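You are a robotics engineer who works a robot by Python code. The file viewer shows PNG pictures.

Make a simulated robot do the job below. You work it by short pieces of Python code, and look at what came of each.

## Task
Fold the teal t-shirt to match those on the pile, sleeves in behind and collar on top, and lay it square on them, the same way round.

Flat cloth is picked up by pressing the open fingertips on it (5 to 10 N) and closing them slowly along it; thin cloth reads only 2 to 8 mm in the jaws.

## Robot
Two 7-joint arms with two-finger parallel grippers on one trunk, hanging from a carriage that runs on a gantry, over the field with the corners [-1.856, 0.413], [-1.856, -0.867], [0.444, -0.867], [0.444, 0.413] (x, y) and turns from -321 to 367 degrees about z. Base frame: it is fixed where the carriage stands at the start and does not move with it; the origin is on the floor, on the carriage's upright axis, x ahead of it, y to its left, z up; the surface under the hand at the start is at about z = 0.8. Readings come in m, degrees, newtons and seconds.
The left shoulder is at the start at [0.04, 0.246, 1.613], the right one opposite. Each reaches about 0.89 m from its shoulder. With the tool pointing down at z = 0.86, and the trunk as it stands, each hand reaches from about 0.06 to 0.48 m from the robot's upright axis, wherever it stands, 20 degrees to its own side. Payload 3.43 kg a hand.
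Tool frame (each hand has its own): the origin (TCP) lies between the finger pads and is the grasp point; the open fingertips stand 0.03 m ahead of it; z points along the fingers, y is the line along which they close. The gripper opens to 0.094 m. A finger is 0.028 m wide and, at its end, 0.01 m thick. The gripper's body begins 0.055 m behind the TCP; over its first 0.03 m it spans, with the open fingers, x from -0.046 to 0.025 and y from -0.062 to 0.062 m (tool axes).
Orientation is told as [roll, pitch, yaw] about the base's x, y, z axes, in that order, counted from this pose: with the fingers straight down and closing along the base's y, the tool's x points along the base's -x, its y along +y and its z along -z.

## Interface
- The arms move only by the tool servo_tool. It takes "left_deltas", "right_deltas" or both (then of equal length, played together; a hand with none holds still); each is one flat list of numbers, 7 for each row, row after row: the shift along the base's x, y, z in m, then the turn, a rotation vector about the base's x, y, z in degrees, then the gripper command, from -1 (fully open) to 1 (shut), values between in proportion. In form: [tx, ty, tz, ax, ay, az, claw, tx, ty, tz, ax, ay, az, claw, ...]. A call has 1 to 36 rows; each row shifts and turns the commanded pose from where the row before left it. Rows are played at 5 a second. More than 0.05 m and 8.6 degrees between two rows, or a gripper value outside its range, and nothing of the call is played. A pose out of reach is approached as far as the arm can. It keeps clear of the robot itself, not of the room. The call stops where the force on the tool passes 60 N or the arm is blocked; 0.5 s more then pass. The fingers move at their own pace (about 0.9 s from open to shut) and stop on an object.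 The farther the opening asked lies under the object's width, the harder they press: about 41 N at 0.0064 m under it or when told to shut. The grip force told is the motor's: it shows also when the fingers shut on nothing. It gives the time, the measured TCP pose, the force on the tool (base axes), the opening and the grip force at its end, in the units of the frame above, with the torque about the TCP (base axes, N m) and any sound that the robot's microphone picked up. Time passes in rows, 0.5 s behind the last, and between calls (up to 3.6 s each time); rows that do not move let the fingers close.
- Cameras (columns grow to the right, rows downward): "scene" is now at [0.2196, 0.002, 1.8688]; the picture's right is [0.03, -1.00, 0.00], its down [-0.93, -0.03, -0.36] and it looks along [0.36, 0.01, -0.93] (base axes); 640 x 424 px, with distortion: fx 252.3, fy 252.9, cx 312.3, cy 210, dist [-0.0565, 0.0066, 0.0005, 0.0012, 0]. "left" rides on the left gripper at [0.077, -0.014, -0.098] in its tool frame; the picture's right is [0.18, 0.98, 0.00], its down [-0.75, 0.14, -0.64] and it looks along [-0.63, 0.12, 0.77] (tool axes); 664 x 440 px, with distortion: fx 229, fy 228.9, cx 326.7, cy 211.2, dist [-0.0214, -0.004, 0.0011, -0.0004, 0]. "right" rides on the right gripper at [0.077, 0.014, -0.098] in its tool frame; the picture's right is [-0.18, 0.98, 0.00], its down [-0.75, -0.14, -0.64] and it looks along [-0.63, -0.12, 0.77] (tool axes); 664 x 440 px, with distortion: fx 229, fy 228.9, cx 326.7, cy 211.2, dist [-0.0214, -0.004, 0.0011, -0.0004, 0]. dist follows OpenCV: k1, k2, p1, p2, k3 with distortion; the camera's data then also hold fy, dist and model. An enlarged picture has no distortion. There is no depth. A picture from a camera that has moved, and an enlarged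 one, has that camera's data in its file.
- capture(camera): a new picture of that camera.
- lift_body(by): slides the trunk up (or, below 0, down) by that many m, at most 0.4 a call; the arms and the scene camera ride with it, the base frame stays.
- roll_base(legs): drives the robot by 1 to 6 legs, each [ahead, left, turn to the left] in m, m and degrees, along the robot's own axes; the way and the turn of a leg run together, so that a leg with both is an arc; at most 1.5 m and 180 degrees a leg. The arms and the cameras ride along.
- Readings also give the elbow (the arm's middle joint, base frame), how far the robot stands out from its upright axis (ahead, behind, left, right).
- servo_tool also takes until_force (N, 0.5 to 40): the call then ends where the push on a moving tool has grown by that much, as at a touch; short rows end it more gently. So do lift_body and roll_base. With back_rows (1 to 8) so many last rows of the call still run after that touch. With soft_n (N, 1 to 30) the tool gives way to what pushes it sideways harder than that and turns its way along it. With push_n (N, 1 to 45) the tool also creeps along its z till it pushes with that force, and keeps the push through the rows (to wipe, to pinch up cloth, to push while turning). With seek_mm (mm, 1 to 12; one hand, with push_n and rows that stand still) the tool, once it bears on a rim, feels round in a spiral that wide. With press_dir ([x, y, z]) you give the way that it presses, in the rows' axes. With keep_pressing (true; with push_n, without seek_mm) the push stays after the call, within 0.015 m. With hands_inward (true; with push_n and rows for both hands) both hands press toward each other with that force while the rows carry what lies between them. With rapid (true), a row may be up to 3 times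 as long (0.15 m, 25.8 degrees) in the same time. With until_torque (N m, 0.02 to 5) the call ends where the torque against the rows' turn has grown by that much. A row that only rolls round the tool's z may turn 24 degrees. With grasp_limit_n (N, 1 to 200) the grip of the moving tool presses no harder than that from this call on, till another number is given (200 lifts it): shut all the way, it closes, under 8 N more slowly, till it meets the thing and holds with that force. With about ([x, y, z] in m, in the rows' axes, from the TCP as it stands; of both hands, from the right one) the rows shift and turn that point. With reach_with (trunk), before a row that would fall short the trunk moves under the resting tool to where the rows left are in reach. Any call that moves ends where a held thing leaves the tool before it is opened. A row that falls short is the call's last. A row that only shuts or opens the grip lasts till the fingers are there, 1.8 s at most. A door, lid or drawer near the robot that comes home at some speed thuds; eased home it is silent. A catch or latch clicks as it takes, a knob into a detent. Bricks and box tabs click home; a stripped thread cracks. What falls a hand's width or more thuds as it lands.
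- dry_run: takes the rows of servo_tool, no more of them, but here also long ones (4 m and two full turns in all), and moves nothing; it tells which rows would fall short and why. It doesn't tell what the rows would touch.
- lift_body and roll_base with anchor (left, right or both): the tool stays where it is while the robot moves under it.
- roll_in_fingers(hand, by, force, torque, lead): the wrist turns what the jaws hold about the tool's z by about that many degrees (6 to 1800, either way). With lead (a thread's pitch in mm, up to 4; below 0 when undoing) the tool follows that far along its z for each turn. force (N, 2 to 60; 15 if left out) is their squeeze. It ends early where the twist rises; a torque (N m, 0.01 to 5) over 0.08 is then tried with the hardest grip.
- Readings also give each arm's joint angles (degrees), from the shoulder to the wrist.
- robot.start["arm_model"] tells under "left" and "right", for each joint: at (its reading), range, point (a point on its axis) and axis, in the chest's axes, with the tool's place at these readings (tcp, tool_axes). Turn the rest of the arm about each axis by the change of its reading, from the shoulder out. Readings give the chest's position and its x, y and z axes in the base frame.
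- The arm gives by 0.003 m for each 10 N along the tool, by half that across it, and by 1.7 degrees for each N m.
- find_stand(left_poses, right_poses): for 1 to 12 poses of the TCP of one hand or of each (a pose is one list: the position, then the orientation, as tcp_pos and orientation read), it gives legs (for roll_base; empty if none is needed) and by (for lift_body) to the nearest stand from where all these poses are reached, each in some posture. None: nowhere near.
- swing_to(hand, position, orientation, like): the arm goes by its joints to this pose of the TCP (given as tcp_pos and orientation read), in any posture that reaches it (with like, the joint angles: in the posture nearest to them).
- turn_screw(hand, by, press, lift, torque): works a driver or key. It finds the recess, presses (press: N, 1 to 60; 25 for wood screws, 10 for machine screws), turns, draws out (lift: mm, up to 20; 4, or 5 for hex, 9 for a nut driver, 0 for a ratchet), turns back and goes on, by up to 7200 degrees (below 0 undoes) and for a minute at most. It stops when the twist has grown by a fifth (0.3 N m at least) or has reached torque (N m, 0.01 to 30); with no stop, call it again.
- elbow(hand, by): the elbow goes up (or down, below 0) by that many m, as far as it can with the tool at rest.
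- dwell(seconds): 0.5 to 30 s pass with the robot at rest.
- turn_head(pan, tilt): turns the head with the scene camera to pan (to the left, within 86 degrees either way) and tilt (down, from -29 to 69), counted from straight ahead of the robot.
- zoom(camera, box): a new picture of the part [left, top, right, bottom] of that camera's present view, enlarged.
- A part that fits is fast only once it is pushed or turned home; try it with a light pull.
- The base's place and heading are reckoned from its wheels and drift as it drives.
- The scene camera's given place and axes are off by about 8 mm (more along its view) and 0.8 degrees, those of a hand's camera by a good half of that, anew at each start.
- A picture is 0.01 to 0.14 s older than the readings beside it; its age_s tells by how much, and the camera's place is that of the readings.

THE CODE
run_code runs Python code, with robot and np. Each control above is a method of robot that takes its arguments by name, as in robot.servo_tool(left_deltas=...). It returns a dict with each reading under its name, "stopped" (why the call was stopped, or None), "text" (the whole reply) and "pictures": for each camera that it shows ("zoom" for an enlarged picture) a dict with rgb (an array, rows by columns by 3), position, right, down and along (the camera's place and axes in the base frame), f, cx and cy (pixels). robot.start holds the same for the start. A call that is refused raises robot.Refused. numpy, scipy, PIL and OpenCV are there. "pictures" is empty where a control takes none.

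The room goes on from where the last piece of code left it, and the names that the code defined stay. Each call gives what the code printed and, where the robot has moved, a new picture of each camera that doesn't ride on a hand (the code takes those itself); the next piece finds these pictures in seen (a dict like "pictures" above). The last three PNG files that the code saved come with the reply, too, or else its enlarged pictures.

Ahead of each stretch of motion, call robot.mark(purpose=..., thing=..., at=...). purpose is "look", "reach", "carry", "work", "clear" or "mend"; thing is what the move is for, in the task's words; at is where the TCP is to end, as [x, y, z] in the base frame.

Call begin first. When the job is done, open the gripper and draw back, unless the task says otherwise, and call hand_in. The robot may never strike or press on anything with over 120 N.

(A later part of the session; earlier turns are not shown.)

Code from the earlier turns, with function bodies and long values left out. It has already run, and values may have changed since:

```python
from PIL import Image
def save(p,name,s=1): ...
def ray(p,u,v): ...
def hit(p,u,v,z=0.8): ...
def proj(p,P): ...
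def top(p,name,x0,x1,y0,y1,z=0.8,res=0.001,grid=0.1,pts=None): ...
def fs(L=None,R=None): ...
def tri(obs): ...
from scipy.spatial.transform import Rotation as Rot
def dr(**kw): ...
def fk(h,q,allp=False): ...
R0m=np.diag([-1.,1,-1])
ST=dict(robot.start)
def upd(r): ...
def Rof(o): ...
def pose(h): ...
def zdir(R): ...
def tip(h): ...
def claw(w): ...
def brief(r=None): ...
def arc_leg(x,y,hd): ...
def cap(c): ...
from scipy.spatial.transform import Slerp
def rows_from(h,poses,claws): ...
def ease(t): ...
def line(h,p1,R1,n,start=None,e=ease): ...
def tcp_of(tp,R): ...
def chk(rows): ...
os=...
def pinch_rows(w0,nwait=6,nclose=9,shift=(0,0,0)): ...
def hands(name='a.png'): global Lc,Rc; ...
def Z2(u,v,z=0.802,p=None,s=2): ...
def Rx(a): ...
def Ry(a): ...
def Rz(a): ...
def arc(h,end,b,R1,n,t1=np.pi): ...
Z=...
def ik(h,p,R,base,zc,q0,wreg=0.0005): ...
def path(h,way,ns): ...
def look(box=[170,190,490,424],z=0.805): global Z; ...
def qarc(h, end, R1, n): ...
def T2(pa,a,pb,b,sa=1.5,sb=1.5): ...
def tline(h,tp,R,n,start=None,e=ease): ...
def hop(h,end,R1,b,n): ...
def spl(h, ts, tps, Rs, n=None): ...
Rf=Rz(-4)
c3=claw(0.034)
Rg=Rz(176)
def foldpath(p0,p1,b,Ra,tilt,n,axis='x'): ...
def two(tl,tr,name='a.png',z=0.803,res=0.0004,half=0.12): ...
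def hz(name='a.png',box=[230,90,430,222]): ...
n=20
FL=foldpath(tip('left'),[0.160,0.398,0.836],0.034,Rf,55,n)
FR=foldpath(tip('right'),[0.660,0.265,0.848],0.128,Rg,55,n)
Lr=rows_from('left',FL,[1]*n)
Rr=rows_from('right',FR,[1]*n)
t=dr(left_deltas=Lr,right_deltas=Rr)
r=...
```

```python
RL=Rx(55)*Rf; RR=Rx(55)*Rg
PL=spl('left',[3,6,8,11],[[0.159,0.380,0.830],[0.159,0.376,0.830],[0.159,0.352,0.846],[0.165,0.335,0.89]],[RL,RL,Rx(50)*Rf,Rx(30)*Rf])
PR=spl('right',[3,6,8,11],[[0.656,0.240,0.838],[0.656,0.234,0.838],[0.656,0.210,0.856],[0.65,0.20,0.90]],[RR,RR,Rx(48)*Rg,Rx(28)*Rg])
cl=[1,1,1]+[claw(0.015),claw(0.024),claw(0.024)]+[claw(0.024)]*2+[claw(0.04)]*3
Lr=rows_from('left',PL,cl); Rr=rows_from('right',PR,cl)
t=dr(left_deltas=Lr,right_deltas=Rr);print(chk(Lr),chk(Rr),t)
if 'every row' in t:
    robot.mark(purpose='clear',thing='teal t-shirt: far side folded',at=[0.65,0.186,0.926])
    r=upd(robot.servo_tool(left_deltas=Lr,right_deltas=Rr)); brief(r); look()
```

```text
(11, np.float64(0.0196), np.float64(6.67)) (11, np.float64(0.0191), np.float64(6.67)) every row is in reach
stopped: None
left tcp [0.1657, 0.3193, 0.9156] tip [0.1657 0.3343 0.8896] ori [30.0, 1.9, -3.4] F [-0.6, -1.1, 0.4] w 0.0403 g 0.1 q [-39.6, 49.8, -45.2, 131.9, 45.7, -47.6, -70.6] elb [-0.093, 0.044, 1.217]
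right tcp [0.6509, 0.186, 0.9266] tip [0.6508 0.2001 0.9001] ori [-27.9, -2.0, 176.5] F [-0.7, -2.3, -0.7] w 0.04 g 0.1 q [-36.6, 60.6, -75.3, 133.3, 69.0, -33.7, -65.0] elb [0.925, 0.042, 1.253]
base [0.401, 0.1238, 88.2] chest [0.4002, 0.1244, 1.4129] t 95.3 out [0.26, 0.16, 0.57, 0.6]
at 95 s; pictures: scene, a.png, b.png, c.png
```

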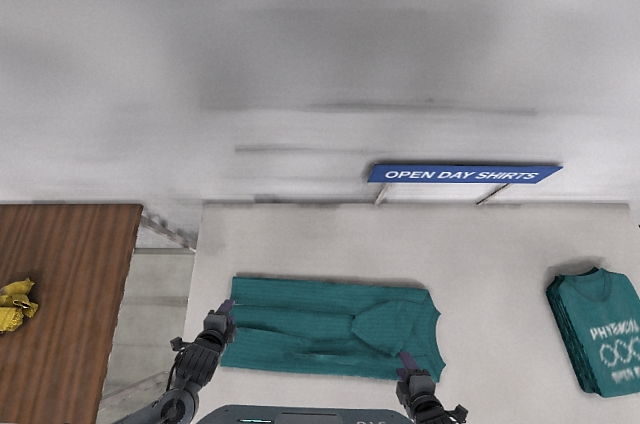

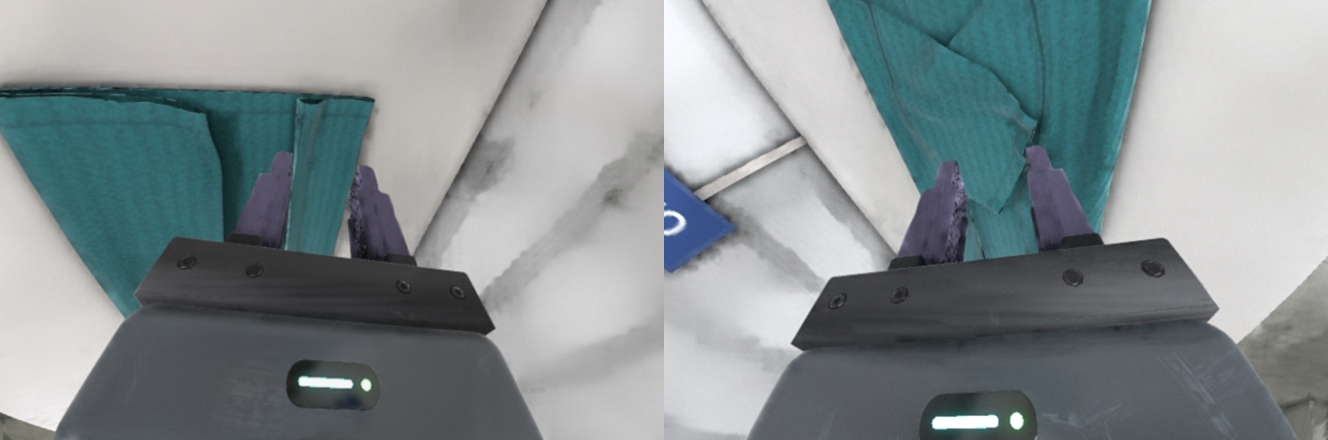

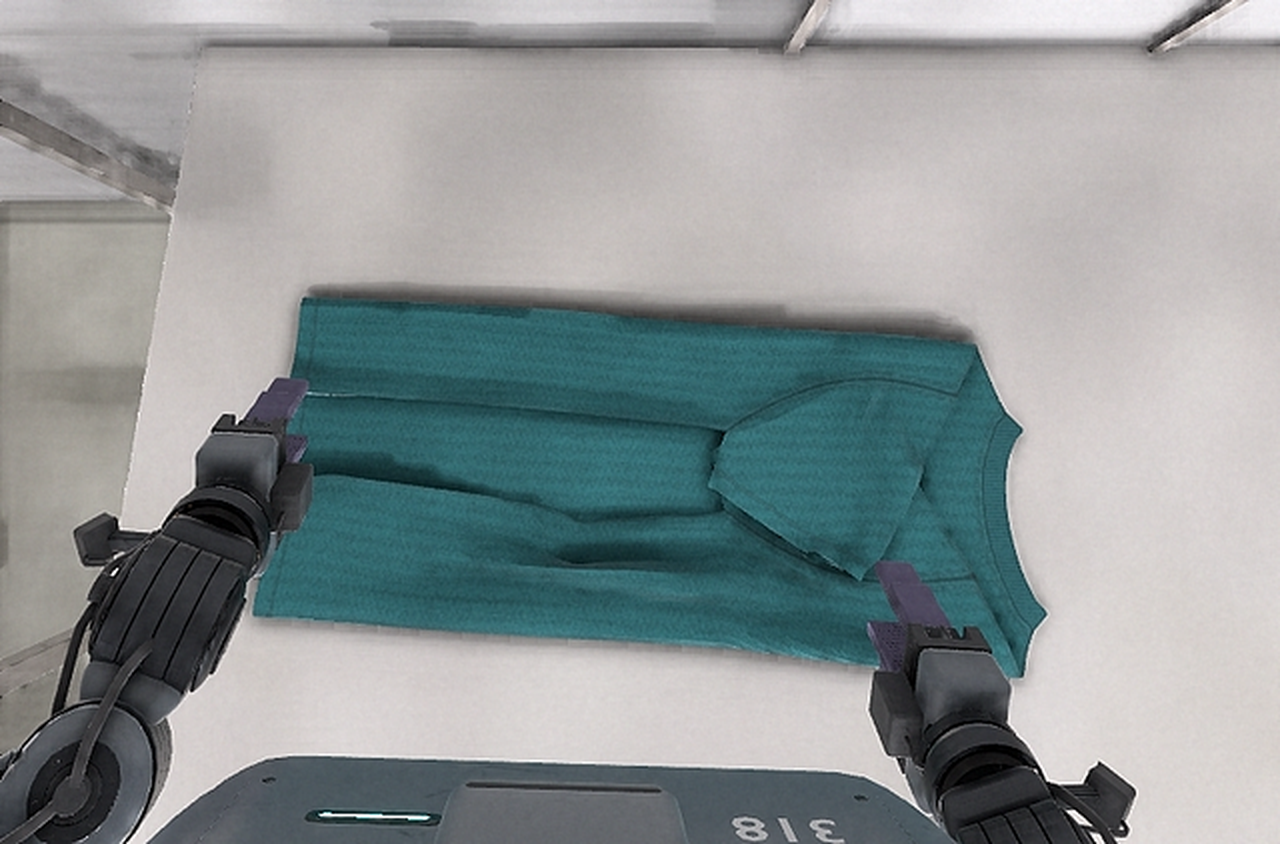

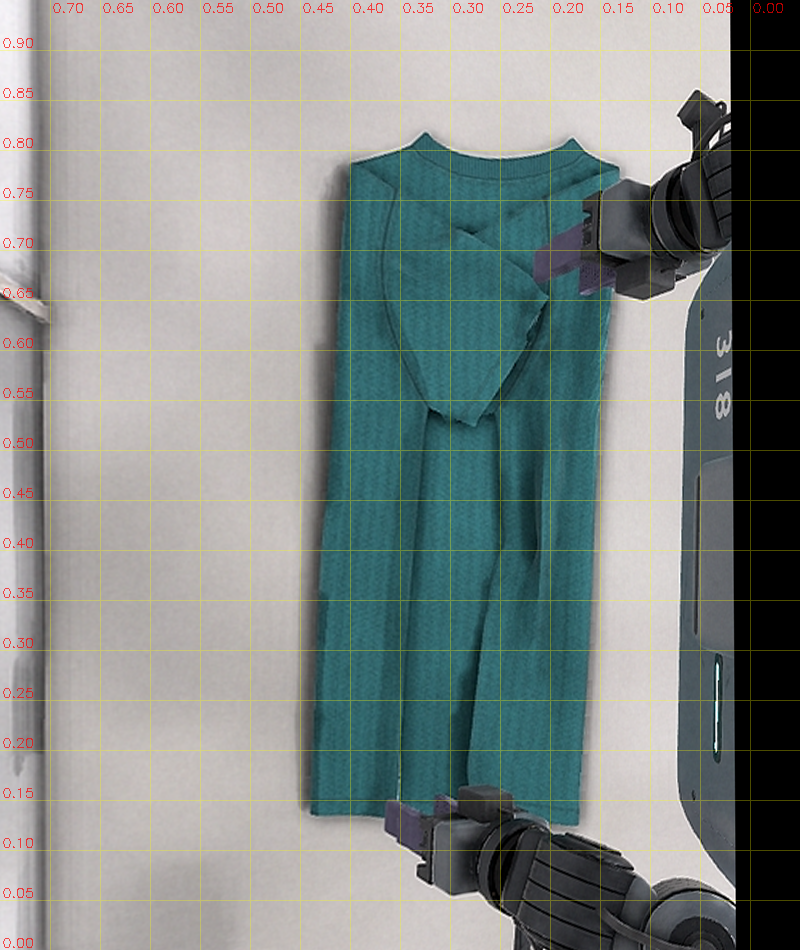

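```python
Zstrip=Z
def Rtool(zv,xv):
    z=np.array(zv,float); z/=np.linalg.norm(z); x=np.array(xv,float); x-=z*(x@z); x/=np.linalg.norm(x)
    return Rot.from_matrix(np.column_stack([x,np.cross(z,x),z])@R0m.T)
def dirv(az,dn): az,dn=np.radians([az,dn]); return np.array([np.cos(az)*np.cos(dn),np.sin(az)*np.cos(dn),-np.sin(dn)])
def sh(h,base,zc):
    return Rz(base[2]).apply([0.04,0.246 if h=='left' else -0.246,0])+[base[0],base[1],zc]
def wdist(h,tp,R,base,zc): return np.linalg.norm(np.array(tp)-0.22*zdir(R)-sh(h,base,zc))
def rel(tp,R,base,zc):
    # the same pose relative to the chest, expressed at the present stand
    b=ST['robot x, y, heading']; c=np.array(ST['chest position']); D=Rz(b[2]-base[2])
    return tcp_of(D.apply(np.array(tp)-[base[0],base[1],zc])+c,D*R),D*R
eP=np.array([0.991,0.135,0]); uP=np.array([-0.135,0.991,0])
def grips(mid,s=0.202): mid=np.array(mid); return mid+eP*s/2,mid-eP*s/2
import itertools
def best(mid,RL_,RR_,zcs=(1.05,1.1,1.15)):
    gl,gr=grips(mid); out=[]
    for hd in range(-36,-8,1):
        for yc in np.arange(-0.05,0.36,0.02):
            for zc in zcs:
                b=[0.444,yc,hd]; out.append((max(wdist('left',gl,RL_,b,zc),wdist('right',gr,RR_,b,zc)),hd,round(yc,2),zc))
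    return min(out)
for azl,dnl,azr,dnr in [(-14,0,14,0),(-20,20,18,0),(-25,25,20,10),(-14,25,14,15)]:
    RL_=Rtool(dirv(azl,dnl),[0,0,1]); RR_=Rtool(dirv(azr,dnr),[0,0,-1])
    print((azl,dnl,azr,dnr),'touch',best([1.353,0.12,1.14],RL_,RR_,(1.1,1.15,1.2,1.25)),'end',best([1.32,0.362,0.89],RL_,RR_))
```

```text
(-14, 0, 14, 0) touch (np.float64(0.6784259443358567), -26, np.float64(0.17), 1.15) end (np.float64(0.6669323646486981), -22, np.float64(0.35), 1.05)
(-20, 20, 18, 0) touch (np.float64(0.6873881181928732), -27, np.float64(0.15), 1.15) end (np.float64(0.6683446675042737), -22, np.float64(0.35), 1.05)
(-25, 25, 20, 10) touch (np.float64(0.6947348800780414), -27, np.float64(0.15), 1.2) end (np.float64(0.6694811101871606), -24, np.float64(0.35), 1.05)
(-14, 25, 14, 15) touch (np.float64(0.6929920870298799), -25, np.float64(0.13), 1.25) end (np.float64(0.6673361683313226), -23, np.float64(0.35), 1.05)
at 95 s; pictures: none, as the robot has not moved
```

```python
RLt=Rtool(dirv(-20,18),[0,0,1]); RRt=Rtool(dirv(14,5),[0,0,-1])
RLe=Rtool(dirv(-18,27),[0,0.4,1]); RRe=Rtool(dirv(20,15),[0,-0.4,-1])
out=[]
for hd in range(-34,-12):
    for yc in np.arange(0.1,0.36,0.01):
        for zc in (1.03,1.06,1.1,1.15):
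            b=[0.444,yc,hd]; gl,gr=grips([1.353,0.12,1.14]); hl,hr=grips([1.32,0.362,0.89])
            d=[wdist('left',gl,RLt,b,zc),wdist('right',gr,RRt,b,zc),wdist('left',hl,RLe,b,zc),wdist('right',hr,RRe,b,zc)]
            out.append((round(max(d),4),hd,round(yc,2),zc,np.round(d,3).tolist()))
for o in sorted(out)[:4]: print(o)
# whole sequence, relative to the chest
hd=10; A=[-0.03,0.15,hd]; B=[0.444,0.12,hd]; C=[0.444,0.15,-27]; D=[0.444,0.33,-22]; zc1=1.47
YL=Rz(-93.5); YR=Rz(86.5)
def seqL():
    gl,gr=grips([1.353,0.12,1.14]); hl,hr=grips([1.32,0.362,0.89])
    return [
     (([0.17,0.405,0.85],YL),([0.16,0.205,0.85],YR),A,zc1),
     (([0.17,0.405,0.80],YL),([0.16,0.205,0.80],YR),A,zc1),
     (([0.24,0.40,0.96],YL),([0.23,0.20,0.96],YR),A,zc1),
     (([0.745,0.37,0.84],Ry(42)*YL),([0.735,0.17,0.84],Ry(42)*YR),B,zc1),
     (([0.76,0.36,0.87],Rx(20)*YL),([0.755,0.155,0.87],Rx(20)*YR),B,zc1),
     (([0.76,0.355,0.805],Rx(45)*YL),([0.755,0.153,0.805],Rx(42)*YR),B,zc1),
     (([0.86,0.33,1.0],Rz(-25)*Rx(55)*YL),([0.78,0.145,1.0],Rz(-20)*Rx(55)*YR),B,1.35),
     (([1.10,0.22,1.22],Rz(-70)*Rx(65)*YL),([0.93,0.11,1.22],Rz(-45)*Rx(72)*YR),[0.444,0.13,-10],1.25),
     ((gl,RLt),(gr,RRt),C,1.15),
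     ((hl,RLe),(hr,RRe),D,1.1)]
qs={'left':np.array([-10,10,0,100,0,-85,-60.]),'right':np.array([-10,10,0,100,0,-85,-60.])}
for l,r_,b,zc in seqL():
    s=''
    for h,(tp,R) in(('left',l),('right',r_)):
        q,e,a,P=ik(h,tcp_of(tp,R),R,b,zc,qs[h]); qs[h]=q; s+=f' {q.round().astype(int).tolist()} {e:.3f} {a:.0f} d={wdist(h,tp,R,b,zc):.3f} elb={P[3].round(2)}|'
    print(s)
```

```text
(np.float64(0.7176), -33, np.float64(0.28), 1.03, [0.718, 0.709, 0.624, 0.718])
(np.float64(0.7177), -34, np.float64(0.29), 1.03, [0.717, 0.713, 0.621, 0.718])
(np.float64(0.718), -32, np.float64(0.27), 1.03, [0.718, 0.705, 0.627, 0.718])
(np.float64(0.7182), -34, np.float64(0.31), 1.06, [0.718, 0.708, 0.625, 0.716])
 [-28, 9, -4, 110, -31, -79, -65] 0.000 0 d=0.449 elb=[-0.17  0.42  1.16]| [-7, 11, -61, 98, 16, -85, -31] 0.000 0 d=0.506 elb=[ 0.03 -0.12  1.13]|
 [-24, 17, -13, 100, -30, -70, -57] 0.000 0 d=0.494 elb=[-0.15  0.47  1.16]| [-8, 8, -58, 88, 11, -77, -28] 0.000 0 d=0.546 elb=[ 0.03 -0.11  1.13]|
 [-20, 3, -9, 121, -1, -101, -93] 0.000 0 d=0.399 elb=[-0.12  0.4   1.14]| [-5, 8, -51, 112, 7, -103, -32] 0.000 0 d=0.444 elb=[ 0.05 -0.11  1.13]|
 [15, -2, -11, 55, 2, -113, -95] 0.000 0 d=0.649 elb=[0.56 0.37 1.15]| [12, -19, -11, 53, 15, -106, -72] 0.000 0 d=0.653 elb=[0.6  0.01 1.16]|
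 [3, 21, -47, 96, 10, -95, -67] 0.000 0 d=0.514 elb=[0.46 0.48 1.15]| [-14, -2, -13, 98, -46, -71, -19] 0.000 0 d=0.495 elb=[ 0.47 -0.11  1.13]|
 [21, 11, -79, 64, 13, -99, -47] 0.000 0 d=0.625 elb=[0.56 0.43 1.16]| [-8, 10, -17, 78, -51, -29, -16] 0.000 0 d=0.564 elb=[ 0.52 -0.17  1.13]|
 [42, 30, -80, 115, 0, -113, -66] 0.029 14 d=0.457 elb=[0.62 0.55 1.13]| [-13, 30, -15, 137, -56, -35, 45] 0.000 0 d=0.309 elb=[ 0.52 -0.28  1.05]|
 [60, 25, -45, 111, -6, -111, -119] 0.000 0 d=0.446 elb=[0.83 0.44 1.11]| [65, 31, -44, 128, -60, -31, 106] 0.000 0 d=0.353 elb=[ 0.69 -0.32  1.14]|
 [87, 29, -50, 31, -28, -22, -120] 0.000 0 d=0.683 elb=[0.93 0.34 1.15]| [91, -21, -87, 35, -7, -15, 90] 0.000 0 d=0.687 elb=[ 0.71 -0.09  1.16]|
 [69, 28, -45, 37, -23, -22, -99] 0.000 0 d=0.678 elb=[0.9  0.56 1.01]| [74, -16, -91, 42, -3, -17, 60] 0.000 0 d=0.676 elb=[0.72 0.09 1.01]|
at 95 s; pictures: none, as the robot has not moved
```

```python
def dryseq(seq):
    PL=[rel(l[0],l[1],b,zc) for l,r_,b,zc in seq]; PR=[rel(r_[0],r_[1],b,zc) for l,r_,b,zc in seq]
    return dr(left_deltas=rows_from('left',PL,[1]*len(seq)),right_deltas=rows_from('right',PR,[1]*len(seq)))
gl,gr=grips([1.353,0.12,1.14]); hl,hr=grips([1.32,0.362,0.89])
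s0=seqL()
print(dryseq(s0[:6]))
seq=[s0[0],s0[4],s0[5],
     (([0.76,0.355,0.90],Rx(45)*YL),([0.755,0.153,0.90],Rx(42)*YR),B,1.47),
     (([1.0,0.30,1.0],Rz(-45)*Rx(52)*YL),([0.87,0.146,1.0],Rz(-30)*Rx(55)*YR),B,1.35),
     (([1.22,0.20,1.16],Rz(-85)*Rx(65)*YL),([1.035,0.12,1.16],Rz(-60)*Rx(72)*YR),[0.444,0.13,-10],1.25),
     ((gl,RLt),(gr,RRt),C,1.15),((hl,RLe),(hr,RRe),D,1.1)]
print(dryseq(seq))
```

```text
left hand would fall short: row 6 (row 6: the arm would meet the other arm; short by 0.035 m and 11.0 degrees; another posture of the arm reaches the last pose; with reach_with the robot looks for a place from which the rows are in reach)
right hand would fall short: row 4, 5, 6 (row 4: the arm would meet the robot's body; short by 0.045 m and 13.0 degrees; another posture of the arm reaches the last pose; with reach_with the robot looks for a place from which the rows are in reach)
right hand would fall short: row 2 (row 2: the arm would meet the robot's body; short by 0.059 m and 10.0 degrees; another posture of the arm reaches the last pose; with reach_with the robot looks for a place from which the rows are in reach)
at 95 s; pictures: scene
```

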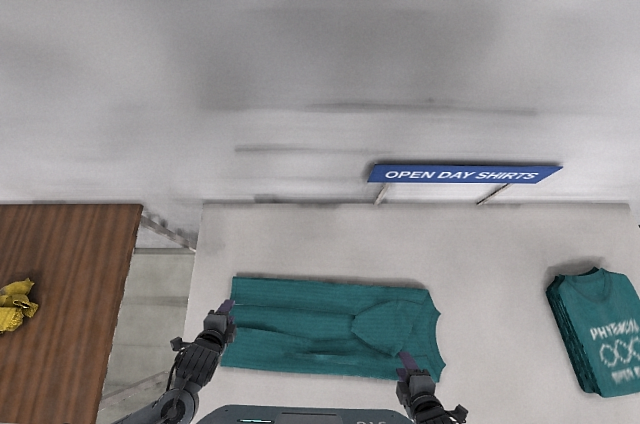

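```python
def mkseq(yB,hd,zc1,tilt=42):
    A=[-0.03,yB+0.029,hd]; B=[0.444,yB,hd]
    return [
     (([0.17,0.405,0.85],YL),([0.16,0.205,0.85],YR),A,zc1),
     (([0.17,0.405,0.80],YL),([0.16,0.205,0.80],YR),A,zc1),
     (([0.24,0.40,0.96],YL),([0.23,0.20,0.96],YR),A,zc1),
     (([0.745,0.37,0.84],Ry(tilt)*YL),([0.735,0.17,0.84],Ry(tilt)*YR),B,zc1),
     (([0.77,0.36,0.87],Rx(20)*YL),([0.765,0.155,0.87],Rx(20)*YR),B,zc1),
     (([0.76,0.355,0.805],Rx(45)*YL),([0.755,0.153,0.805],Rx(42)*YR),B,zc1),
     (([0.76,0.355,0.90],Rx(45)*YL),([0.755,0.153,0.90],Rx(42)*YR),B,zc1)]
import re
def short(t): return re.sub(r'; with reach_with.*','',t).replace('\n',' / ')
for yB,hd,zc1 in [(0.17,0,1.47),(0.2,0,1.47),(0.23,0,1.47),(0.17,10,1.47),(0.2,10,1.47),(0.2,0,1.42),(0.15,20,1.45)]:
    print(yB,hd,zc1,short(dryseq(mkseq(yB,hd,zc1))))
```

```text
0.17 0 1.47 left hand would fall short: row 7 (row 7: the arm would meet the robot's body; short by 0.059 m and 0.0 degrees; another posture of the arm reaches the last pose / right hand would fall short: row 4, 5, 6 (row 4: the arm would meet the robot's body; short by 0.041 m and 12.0 degrees; another posture of the arm reaches the last pose
0.2 0 1.47 left hand would fall short: row 6, 7 (row 6: the arm would meet the other arm; short by 0.042 m and 14.0 degrees; another posture of the arm reaches the last pose / right hand would fall short: row 4, 5, 6 (row 4: the arm would meet the robot's body; short by 0.024 m and 7.0 degrees; another posture of the arm reaches the last pose
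0.23 0 1.47 left hand would fall short: row 6, 7 (row 6: the arm would meet the other arm; short by 0.021 m and 7.0 degrees; another posture of the arm reaches the last pose / right hand would fall short: row 4, 5, 6, 7 (row 4: the arm would meet the robot's body; short by 0.009 m and 3.0 degrees; another posture of the arm reaches the last pose
0.17 10 1.47 left hand would fall short: row 6, 7 (row 6: the arm would meet the other arm; short by 0.037 m and 12.0 degrees; another posture of the arm reaches the last pose / right hand would fall short: row 4, 5, 6 (row 4: the arm would meet the robot's body; short by 0.014 m and 4.0 degrees; another posture of the arm reaches the last pose
0.2 10 1.47 left hand would fall short: row 6, 7 (row 6: the arm would meet the other arm; short by 0.021 m and 7.0 degrees; the last pose is in reach with the trunk moved by 0.05 m / right hand would fall short: row 5, 6, 7 (row 5: the arm would meet the robot's body; short by 0.018 m and 18.0 degrees; another posture of the arm reaches the last pose
0.2 0 1.42 left hand would fall short: row 6, 7 (row 6: the arm would meet the other arm; short by 0.047 m and 15.0 degrees; another posture of the arm reaches the last pose / right hand would fall short: row 1, 3, 4, 5, 6, 7 (row 1: the arm would meet the robot's body; short by 0.058 m and 7.0 degrees; another posture of the arm reaches the last pose
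0.15 20 1.45 left hand would fall short: row 6, 7 (row 6: the arm would meet the other arm; short by 0.02 m and 7.0 degrees; another posture of the arm reaches the last pose / right hand would fall short: row 3, 4, 5, 6, 7 (row 3: the arm would meet the robot's body; short by 0.016 m and 0.0 degrees; another posture of the arm reaches the last pose
at 95 s; pictures: scene
```

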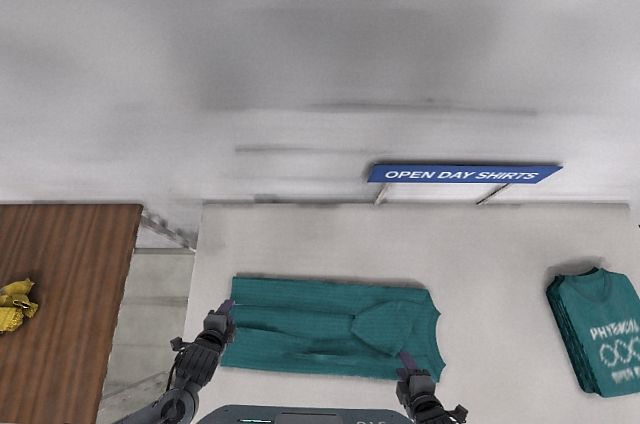

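```python
def mkseq2(yB,hd,zc1,YL,YR,tilt=40,b0=0,bl=45,br=45):
    A=[-0.03,yB+0.029,hd]; B=[0.444,yB,hd]
    return [
     (([0.17,0.405,0.86],Rx(b0)*YL),([0.16,0.205,0.86],Rx(b0)*YR),A,zc1),
     (([0.17,0.405,0.80],Rx(b0)*YL),([0.16,0.205,0.80],Rx(b0)*YR),A,zc1),
     (([0.24,0.40,0.96],Rx(b0)*YL),([0.23,0.20,0.96],Rx(b0)*YR),A,zc1),
     (([0.745,0.37,0.84],Ry(tilt)*Rx(b0)*YL),([0.735,0.17,0.84],Ry(tilt)*Rx(b0)*YR),B,zc1),
     (([0.77,0.36,0.87],Rx(max(b0,25))*YL),([0.765,0.155,0.87],Rx(max(b0,30))*YR),B,zc1),
     (([0.76,0.355,0.805],Rx(bl)*YL),([0.755,0.153,0.805],Rx(br)*YR),B,zc1),
     (([0.76,0.355,0.90],Rx(bl)*YL),([0.755,0.153,0.90],Rx(br)*YR),B,zc1)]
for yB,hd,zc1 in [(0.0,30,1.413),(-0.03,40,1.36)]:
    for nm,yr,br in(('top',YL,57),('under',YR,42)):
        for b0 in (0,30):
            print(yB,hd,zc1,nm,b0,short(dryseq(mkseq2(yB,hd,zc1,YL,yr,b0=b0,bl=42,br=br))))
```

```text
0.0 30 1.413 top 0 left hand would fall short: row 4, 5 (row 4: joint 3, 5 at its end (1 is at the shoulder); short by 0.025 m and 7.0 degrees; another posture of the arm reaches the last pose / right hand would fall short: row 3, 4, 5 (row 3: the arm would meet the robot's body; short by 0.022 m and 0.0 degrees; another posture of the arm reaches the last pose
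0.0 30 1.413 top 30 every row is in reach
0.0 30 1.413 under 0 left hand would fall short: row 4, 5 (row 4: joint 3, 5 at its end (1 is at the shoulder); short by 0.025 m and 7.0 degrees; another posture of the arm reaches the last pose / right hand would fall short: row 1, 2, 3, 4, 5 (row 1: the arm would meet the robot's body; short by 0.151 m and 18.0 degrees; another posture of the arm reaches the last pose
0.0 30 1.413 under 30 every row is in reach
-0.03 40 1.36 top 0 left hand would fall short: row 4, 5 (row 4: joint 3, 5 at its end (1 is at the shoulder); short by 0.035 m and 11.0 degrees; another posture of the arm reaches the last pose / right hand would fall short: row 3, 4, 5 (row 3: joint 6, 7 at its end (1 is at the shoulder); short by 0.041 m and 0.0 degrees; another posture of the arm reaches the last pose
-0.03 40 1.36 top 30 left hand would fall short: row 4, 5 (row 4: joint 6 at its end (1 is at the shoulder); short by 0.112 m and 33.0 degrees; another posture of the arm reaches the last pose
-0.03 40 1.36 under 0 left hand would fall short: row 4, 5 (row 4: joint 3, 5 at its end (1 is at the shoulder); short by 0.036 m and 11.0 degrees; another posture of the arm reaches the last pose / right hand would fall short: row 1, 2, 3, 4, 5, 6 (row 1: the arm would meet the robot's body; short by 0.18 m and 25.0 degrees; another posture of the arm reaches the last pose
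-0.03 40 1.36 under 30 left hand would fall short: row 4, 5 (row 4: joint 6 at its end (1 is at the shoulder); short by 0.112 m and 33.0 degrees; another posture of the arm reaches the last pose / right hand would fall short: row 4, 5, 6, 7 (row 4: the arm would meet the robot's body; short by 0.135 m and 40.0 degrees; another posture of the arm reaches the last pose
at 95 s; pictures: scene
```

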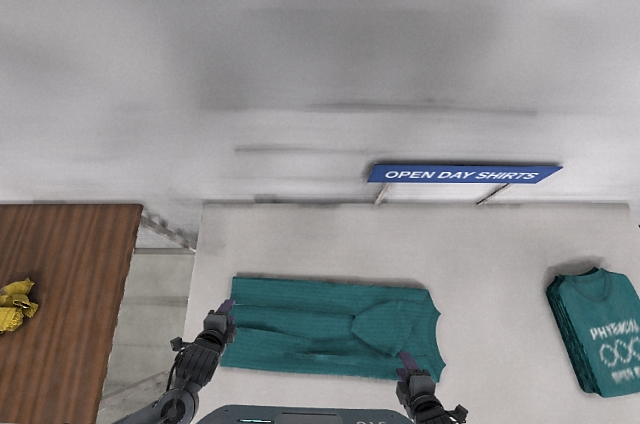

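```python
B=[0.444,0.0,30]
def carry_pose(s,YR_,br):
    # s: 0 pick .. 1 touch-down
    mid=np.array([0.757,0.254,0.9])*(1-s)+np.array([1.353,0.12,1.16])*s
    ang=np.radians(86.5*(1-s)+7.8*s); e=np.array([np.cos(ang),np.sin(ang),0])
    Ls=Slerp([0,1],Rot.concatenate([Rx(45)*YL,RLt]))(s); Rs=Slerp([0,1],Rot.concatenate([Rx(br)*YR_,RRt if YR_ is YR else Rtool(dirv(14,5),[0,0,1])]))(s)
    return (mid+0.101*e,Ls),(mid-0.101*e,Rs)
for nm,yr,br in(('under',YR,42),('top',YL,57)):
    seq=mkseq2(0.0,30,1.413,YL,yr,b0=30,bl=45,br=br)
    seq=[seq[0]]+seq[3:]
    for s,b,zc in[(0.3,B,1.36),(0.55,[0.444,0.05,12],1.3),(0.8,[0.444,0.1,-10],1.22),(1,C,1.17)]:
        seq.append(carry_pose(s,yr,br)+(b,zc))
    seq.append(((hl,RLe),(hr,RRe if yr is YR else Rtool(dirv(20,15),[0,0.4,1])),D,1.1))
    print(nm,short(dryseq(seq)))
```

```text
under every row is in reach
top every row is in reach
at 95 s; pictures: scene
```

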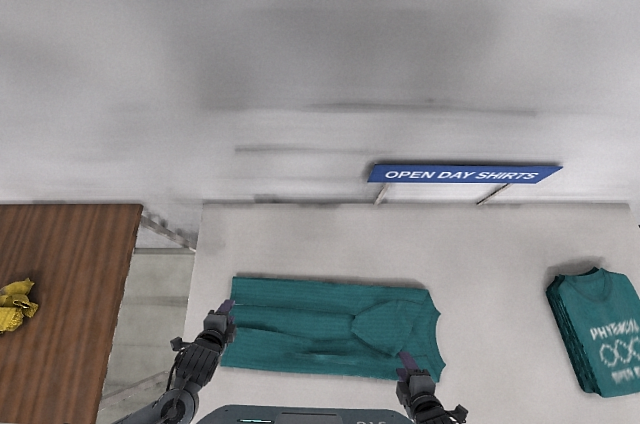

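```python
robot.mark(purpose='reach',thing='teal t-shirt: hem corners',at=[0.16,0.215,0.835])
r=upd(robot.roll_base(legs=[arc_leg(-0.03,0.029,30)])); print(r['text'][-120:]); brief(r)
S3=cap('scene'); top(S3,'c.png',0.0,0.95,-0.05,0.75,res=0.001,grid=0.05,z=0.805)
YL=Rz(-92.5); YR=Rz(87.5); HL=Rx(30)*YL; HR=Rx(30)*YR
n=12
Lr=rows_from('left',tline('left',[0.166,0.395,0.855],HL,n),[claw(0.038)]*n); Rr=rows_from('right',tline('right',[0.160,0.205,0.855],HR,n),[claw(0.038)]*n)
print(chk(Lr),chk(Rr),dr(left_deltas=Lr,right_deltas=Rr))
```

```text
, 1.413]
chest axes: [[0.8537, 0.5208, -0.0001], [-0.5208, 0.8537, 0.0], [0.0001, 0.0, 1.0]]
head pan, tilt: [1.8, 68.8]
stopped: None
left tcp [-0.0028, 0.3323, 0.9156] tip [0.0099 0.3405 0.8897] ori [30.1, 1.9, -60.5] F [-1.4, 0.8, 0.5] w 0.0403 g 0.2 q [-39.6, 49.8, -45.2, 131.9, 45.7, -47.4, -70.5] elb [-0.374, 0.4, 1.218]
right tcp [0.148, -0.1479, 0.926] tip [ 0.1598 -0.1402  0.8995] ori [-28.0, -2.0, 119.3] F [-1.3, -1.0, -0.7] w 0.04 g 0.0 q [-36.7, 60.4, -75.4, 133.1, 69.1, -33.4, -64.9] elb [0.175, -0.456, 1.253]
base [-0.037, 0.0294, 31.4] chest [-0.0394, 0.0291, 1.413] t 98.5 out [0.26, 0.16, 0.57, 0.6]
(12, np.float64(0.0191), np.float64(4.99)) (12, np.float64(0.0363), np.float64(4.87)) every row is in reach
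at 98 s; pictures: scene, c.png
```

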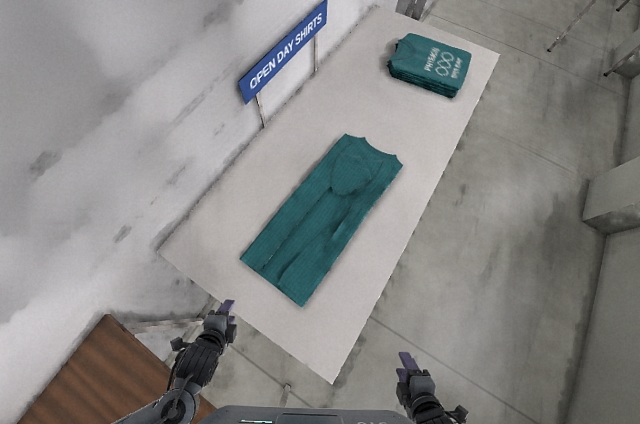

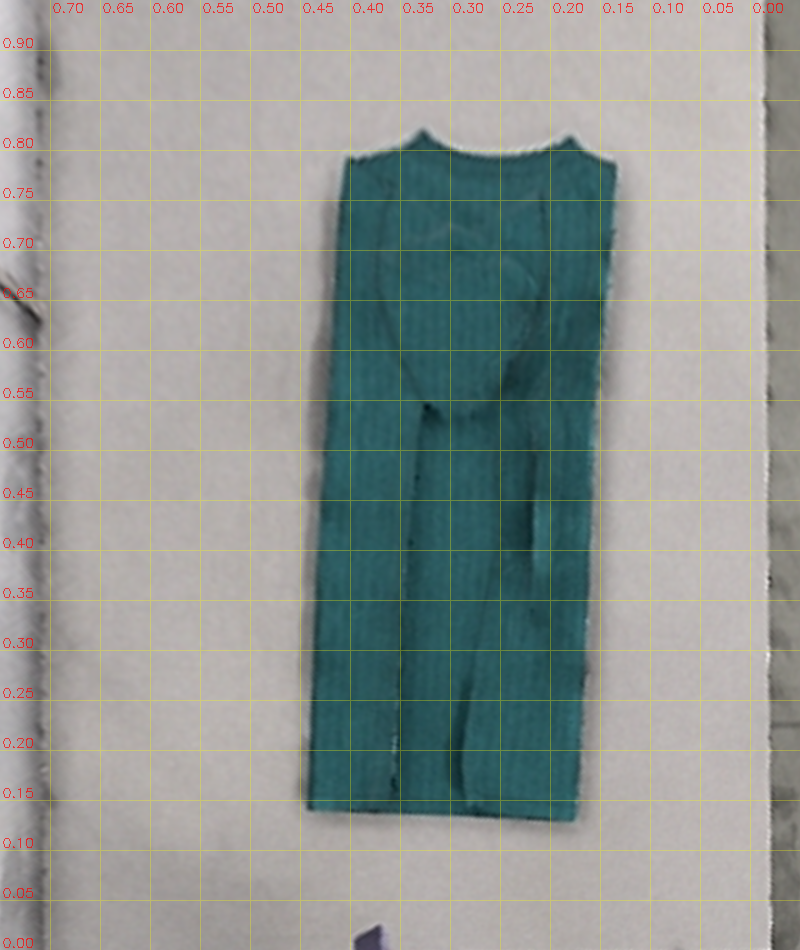

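```python
Lr=rows_from('left',tline('left',[0.169,0.405,0.855],HL,n),[claw(0.038)]*n); Rr=rows_from('right',tline('right',[0.163,0.215,0.855],HR,n),[claw(0.038)]*n)
r=upd(robot.servo_tool(left_deltas=Lr,right_deltas=Rr)); brief(r)
hands('b.png'); two((0.16,0.39),(0.16,0.22),z=0.806)
# dry run of the rest of the hem fold, relative to the chest
A=ST['robot x, y, heading']; B=[0.444,A[1]-0.029,A[2]]
seq=[(([0.185,0.405,0.81],HL),([0.18,0.215,0.81],HR),A,1.413),
     (([0.20,0.403,0.90],HL),([0.195,0.213,0.90],HR),A,1.413),
     (([0.225,0.40,0.965],HL),([0.22,0.21,0.965],HR),A,1.413),
     (([0.725,0.372,0.92],Ry(20)*HL),([0.72,0.182,0.92],Ry(20)*HR),B,1.413),
     (([0.735,0.37,0.845],Ry(40)*HL),([0.73,0.18,0.845],Ry(40)*HR),B,1.413),
     (([0.765,0.37,0.875],Ry(30)*HL),([0.76,0.18,0.875],Ry(30)*HR),B,1.413),
     (([0.76,0.36,0.86],Rx(45)*YL),([0.755,0.16,0.86],Rx(42)*YR),B,1.413),
     (([0.76,0.36,0.81],Rx(45)*YL),([0.755,0.16,0.81],Rx(42)*YR),B,1.413)]
print(short(dryseq(seq)))
```

```text
stopped: None
left tcp [0.1684, 0.39, 0.8809] tip [0.1684 0.405  0.8549] ori [-1.5, 29.9, -93.1] F [-0.8, 0.4, 1.2] w 0.0373 g 0.0 q [17.4, 34.0, -72.5, 103.4, 31.8, -96.2, -87.2] elb [-0.136, 0.4519, 1.132]
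right tcp [0.1629, 0.2006, 0.8814] tip [0.1629 0.2155 0.8554] ori [1.4, -29.8, 87.2] F [-2.5, -1.2, -0.5] w 0.0371 g 0.0 q [-17.3, 12.2, -42.0, 109.4, -10.0, -59.3, -3.6] elb [0.083, -0.244, 1.086]
base [-0.0374, 0.0295, 31.4] chest [-0.0398, 0.0292, 1.4133] t 102.5 out [0.4, 0.11, 0.48, 0.37]
left hand would fall short: row 4, 5, 6, 8 (row 4: joint 6 at its end (1 is at the shoulder); short by 0.027 m and 10.0 degrees; another posture of the arm reaches the last pose
at 103 s; pictures: scene, b.png, a.png
```

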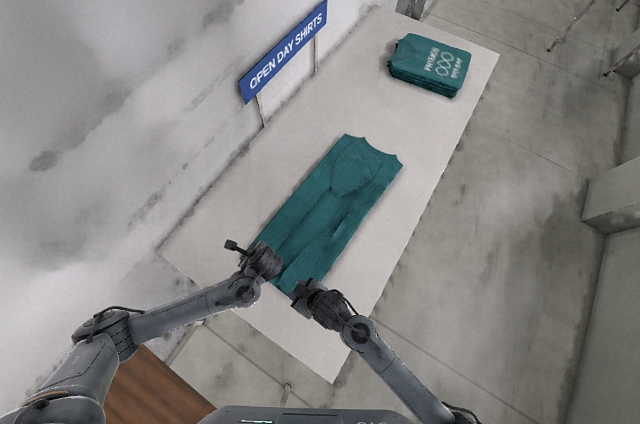

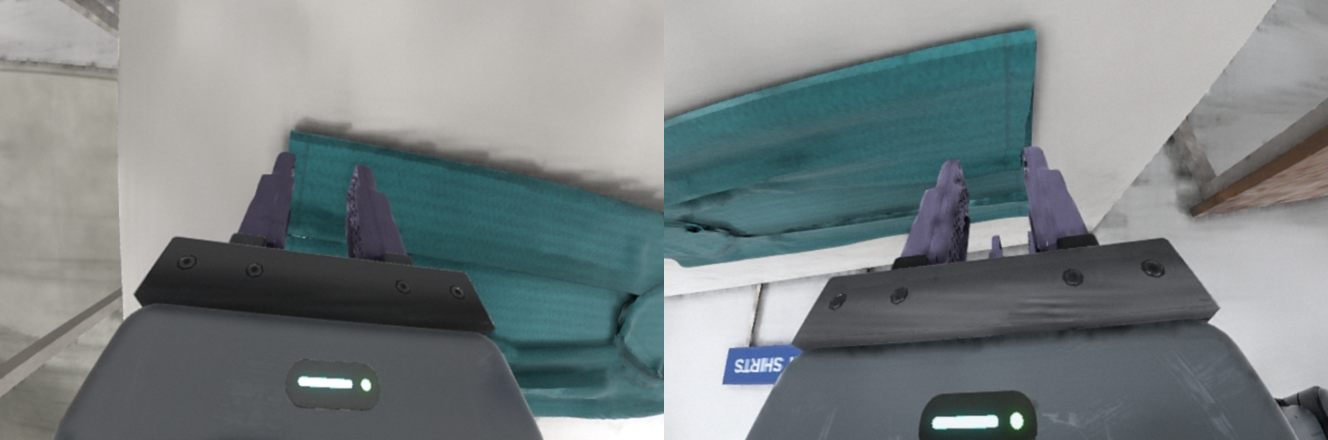

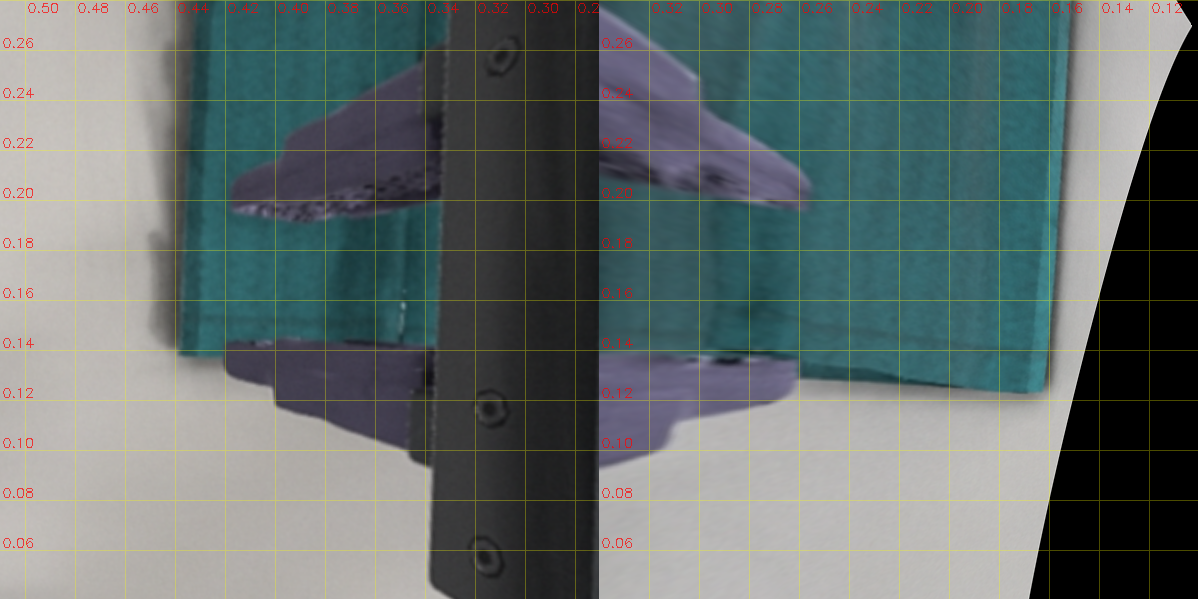

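```python
def mk3(bend,roll,zc2,dy=0,hd=None):
    B=[0.444,A[1]-0.029+dy,hd or A[2]]
    return [(([0.185,0.405,0.81],HL),([0.18,0.215,0.81],HR),A,1.413),
     (([0.225,0.40,0.965],Rx(22)*YL),([0.22,0.21,0.965],Rx(25)*YR),A,1.413),
     (([0.725,0.372,0.92],Ry(roll/2)*Rx((22+bend)/2)*YL),([0.72,0.182,0.92],Ry(20)*HR),B,zc2),
     (([0.735,0.37,0.845],Ry(roll)*Rx(bend)*YL),([0.73,0.18,0.845],Ry(40)*HR),B,zc2),
     (([0.76,0.37,0.875],Ry(roll*0.6)*Rx(bend)*YL),([0.76,0.18,0.875],Ry(30)*HR),B,zc2),
     (([0.76,0.36,0.86],Rx(42)*YL),([0.755,0.16,0.86],Rx(42)*YR),B,zc2),
     (([0.76,0.36,0.81],Rx(42)*YL),([0.755,0.16,0.81],Rx(42)*YR),B,zc2)]
for a in [(20,30,1.413),(10,35,1.413),(30,30,1.413),(20,40,1.413),(20,30,1.44),(30,40,1.44),(20,35,1.413,-0.04),(30,35,1.413,-0.04)]:
    print(a,short(dryseq(mk3(*a))))
```

```text
(20, 30, 1.413) every row is in reach
(10, 35, 1.413) left hand would fall short: row 3, 4 (row 3: joint 6 at its end (1 is at the shoulder); short by 0.013 m and 5.0 degrees; another posture of the arm reaches the last pose
(30, 30, 1.413) every row is in reach
(20, 40, 1.413) left hand would fall short: row 3, 4 (row 3: joint 6 at its end (1 is at the shoulder); short by 0.024 m and 9.0 degrees; another posture of the arm reaches the last pose
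(20, 30, 1.44) left hand would fall short: row 7 (row 7: the arm would meet the other arm; short by 0.047 m and 2.0 degrees; another posture of the arm reaches the last pose
(30, 40, 1.44) left hand would fall short: row 7 (row 7: the arm would meet the other arm; short by 0.049 m and 2.0 degrees; another posture of the arm reaches the last pose
(20, 35, 1.413, -0.04) every row is in reach
(30, 35, 1.413, -0.04) every row is in reach
at 103 s; pictures: scene
```

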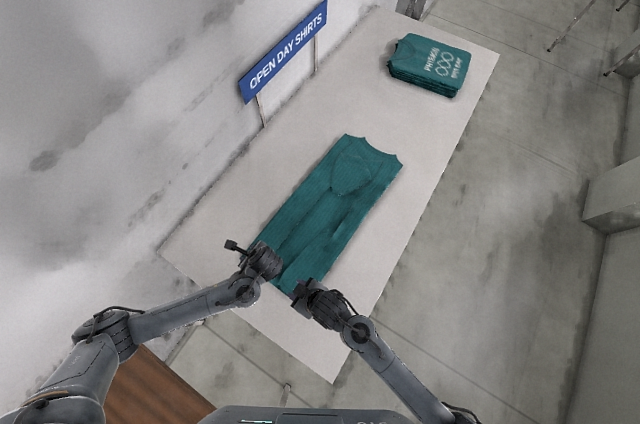

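```python
c38=claw(0.038); n=3
Lr=rows_from('left',tline('left',[0.167,0.406,0.819],HL,n),[c38]*n); Rr=rows_from('right',tline('right',[0.160,0.216,0.819],HR,n),[c38]*n)
r=upd(robot.servo_tool(left_deltas=Lr,right_deltas=Rr)); print(r['stopped'])
if r['stopped'] is None:
    robot.mark(purpose='work',thing='teal t-shirt: pinch the hem corners',at=[0.177,0.20,0.836])
    pr=pinch_rows(0.038,6,8,(0.018,-0.001,0))
    r=upd(robot.servo_tool(left_deltas=pr,right_deltas=pr,push_n=8,press_dir=[0,0,-1])); brief(r)
_=hz()
Z=robot.zoom(camera='scene',box=[180,110,450,330])['pictures']['zoom']; save(Z,'b.png',2)
```

```text
None
stopped: None
left tcp [0.1846, 0.39, 0.8371] tip [0.1845 0.4051 0.8112] ori [-1.5, 30.1, -92.5] F [-1.3, 1.2, 8.4] w 0.0079 g 17.9 q [15.4, 28.3, -69.5, 92.8, 29.9, -89.8, -87.1] elb [-0.124, 0.424, 1.115]
right tcp [0.1765, 0.2015, 0.8366] tip [0.1764 0.2167 0.8107] ori [1.7, -30.3, 87.0] F [-3.4, -0.6, 7.7] w 0.0041 g 9.1 q [-15.4, 11.7, -40.1, 100.8, -12.4, -51.9, -3.1] elb [0.092, -0.236, 1.083]
base [-0.0374, 0.0295, 31.4] chest [-0.0398, 0.0296, 1.4134] t 107.1 out [0.42, 0.1, 0.46, 0.37]
at 107 s; pictures: scene, a.png, b.png
```

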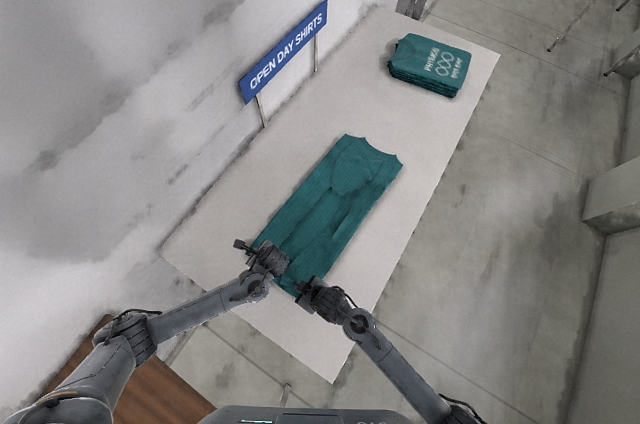

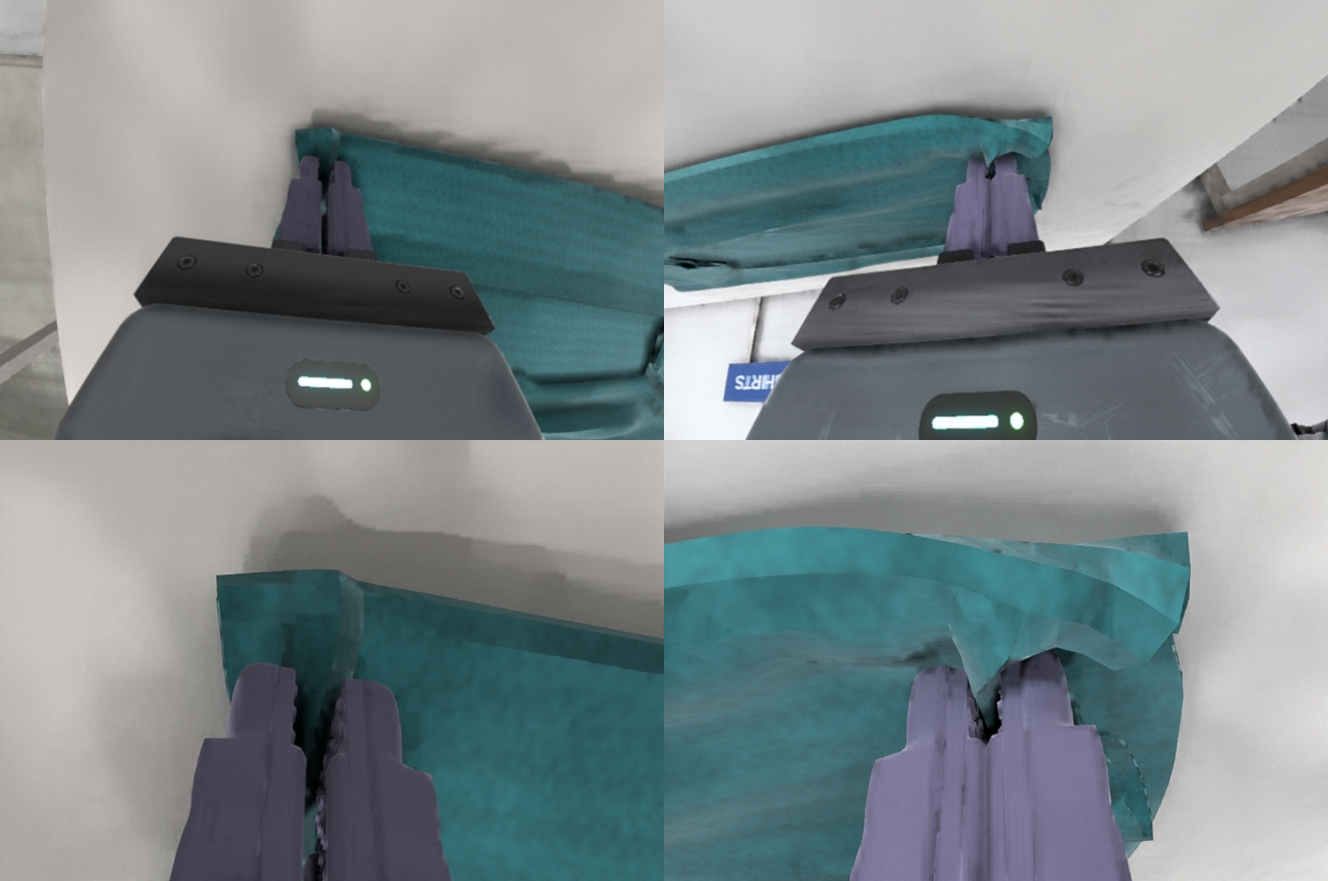

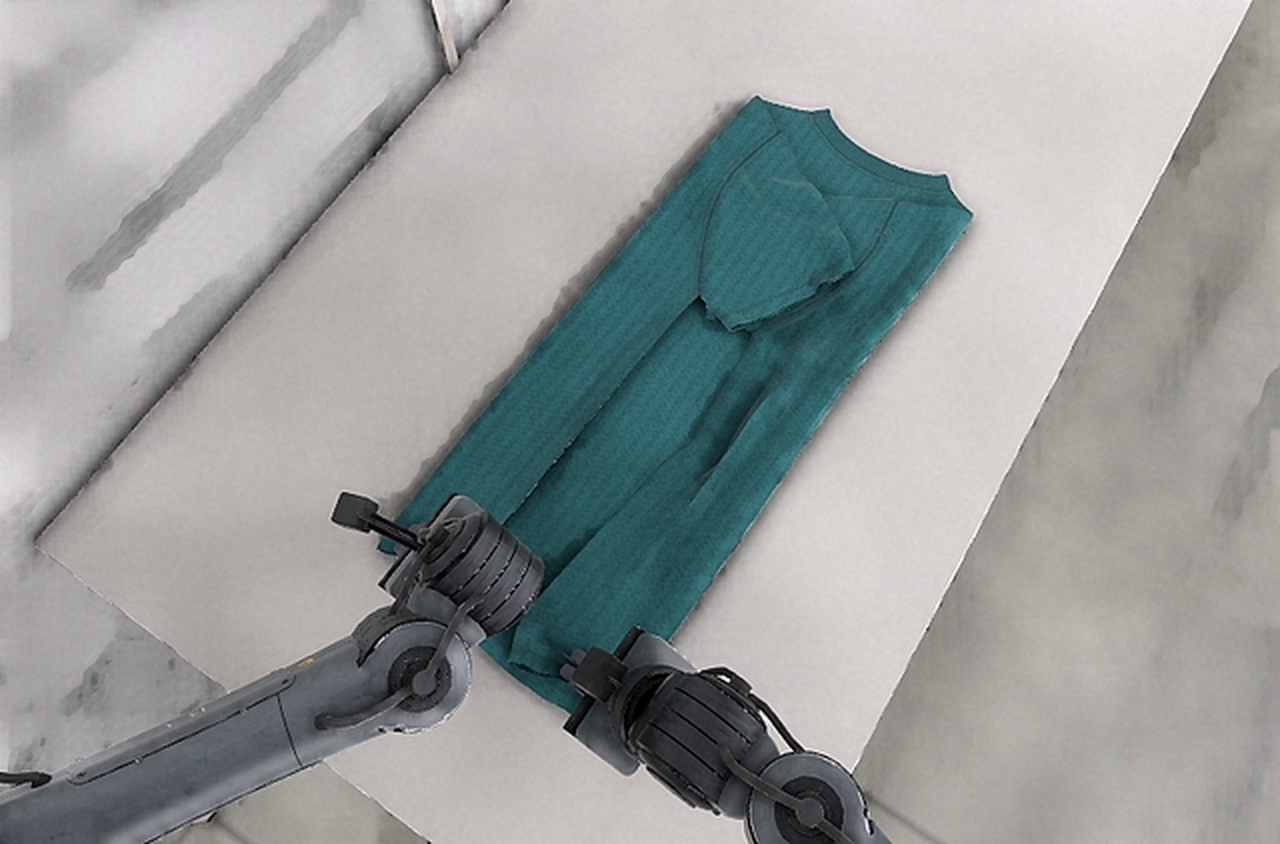

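```python
zr=_[1]
for uv in [(515,195),(519,250),(516,310),(505,370),(488,400),(455,275)]: print(uv,hit(zr,*uv,0.803).round(4),hit(zr,*uv,0.81).round(4))
top(Z,'c.png',0.08,0.33,0.12,0.48,res=0.0004,grid=0.02,z=0.803)
```

```text
(515, 195) [0.1364 0.2081 0.803 ] [0.1384 0.1973 0.81  ]
(519, 250) [0.1347 0.2287 0.803 ] [0.1368 0.2161 0.81  ]
(516, 310) [0.134  0.2578 0.803 ] [0.1361 0.2427 0.81  ]
(505, 370) [0.1353 0.2978 0.803 ] [0.1374 0.2791 0.81  ]
(488, 400) [0.14   0.3224 0.803 ] [0.1416 0.3016 0.81  ]
(455, 275) [0.1483 0.2339 0.803 ] [0.1492 0.2209 0.81  ]
at 107 s; pictures: c.png
```

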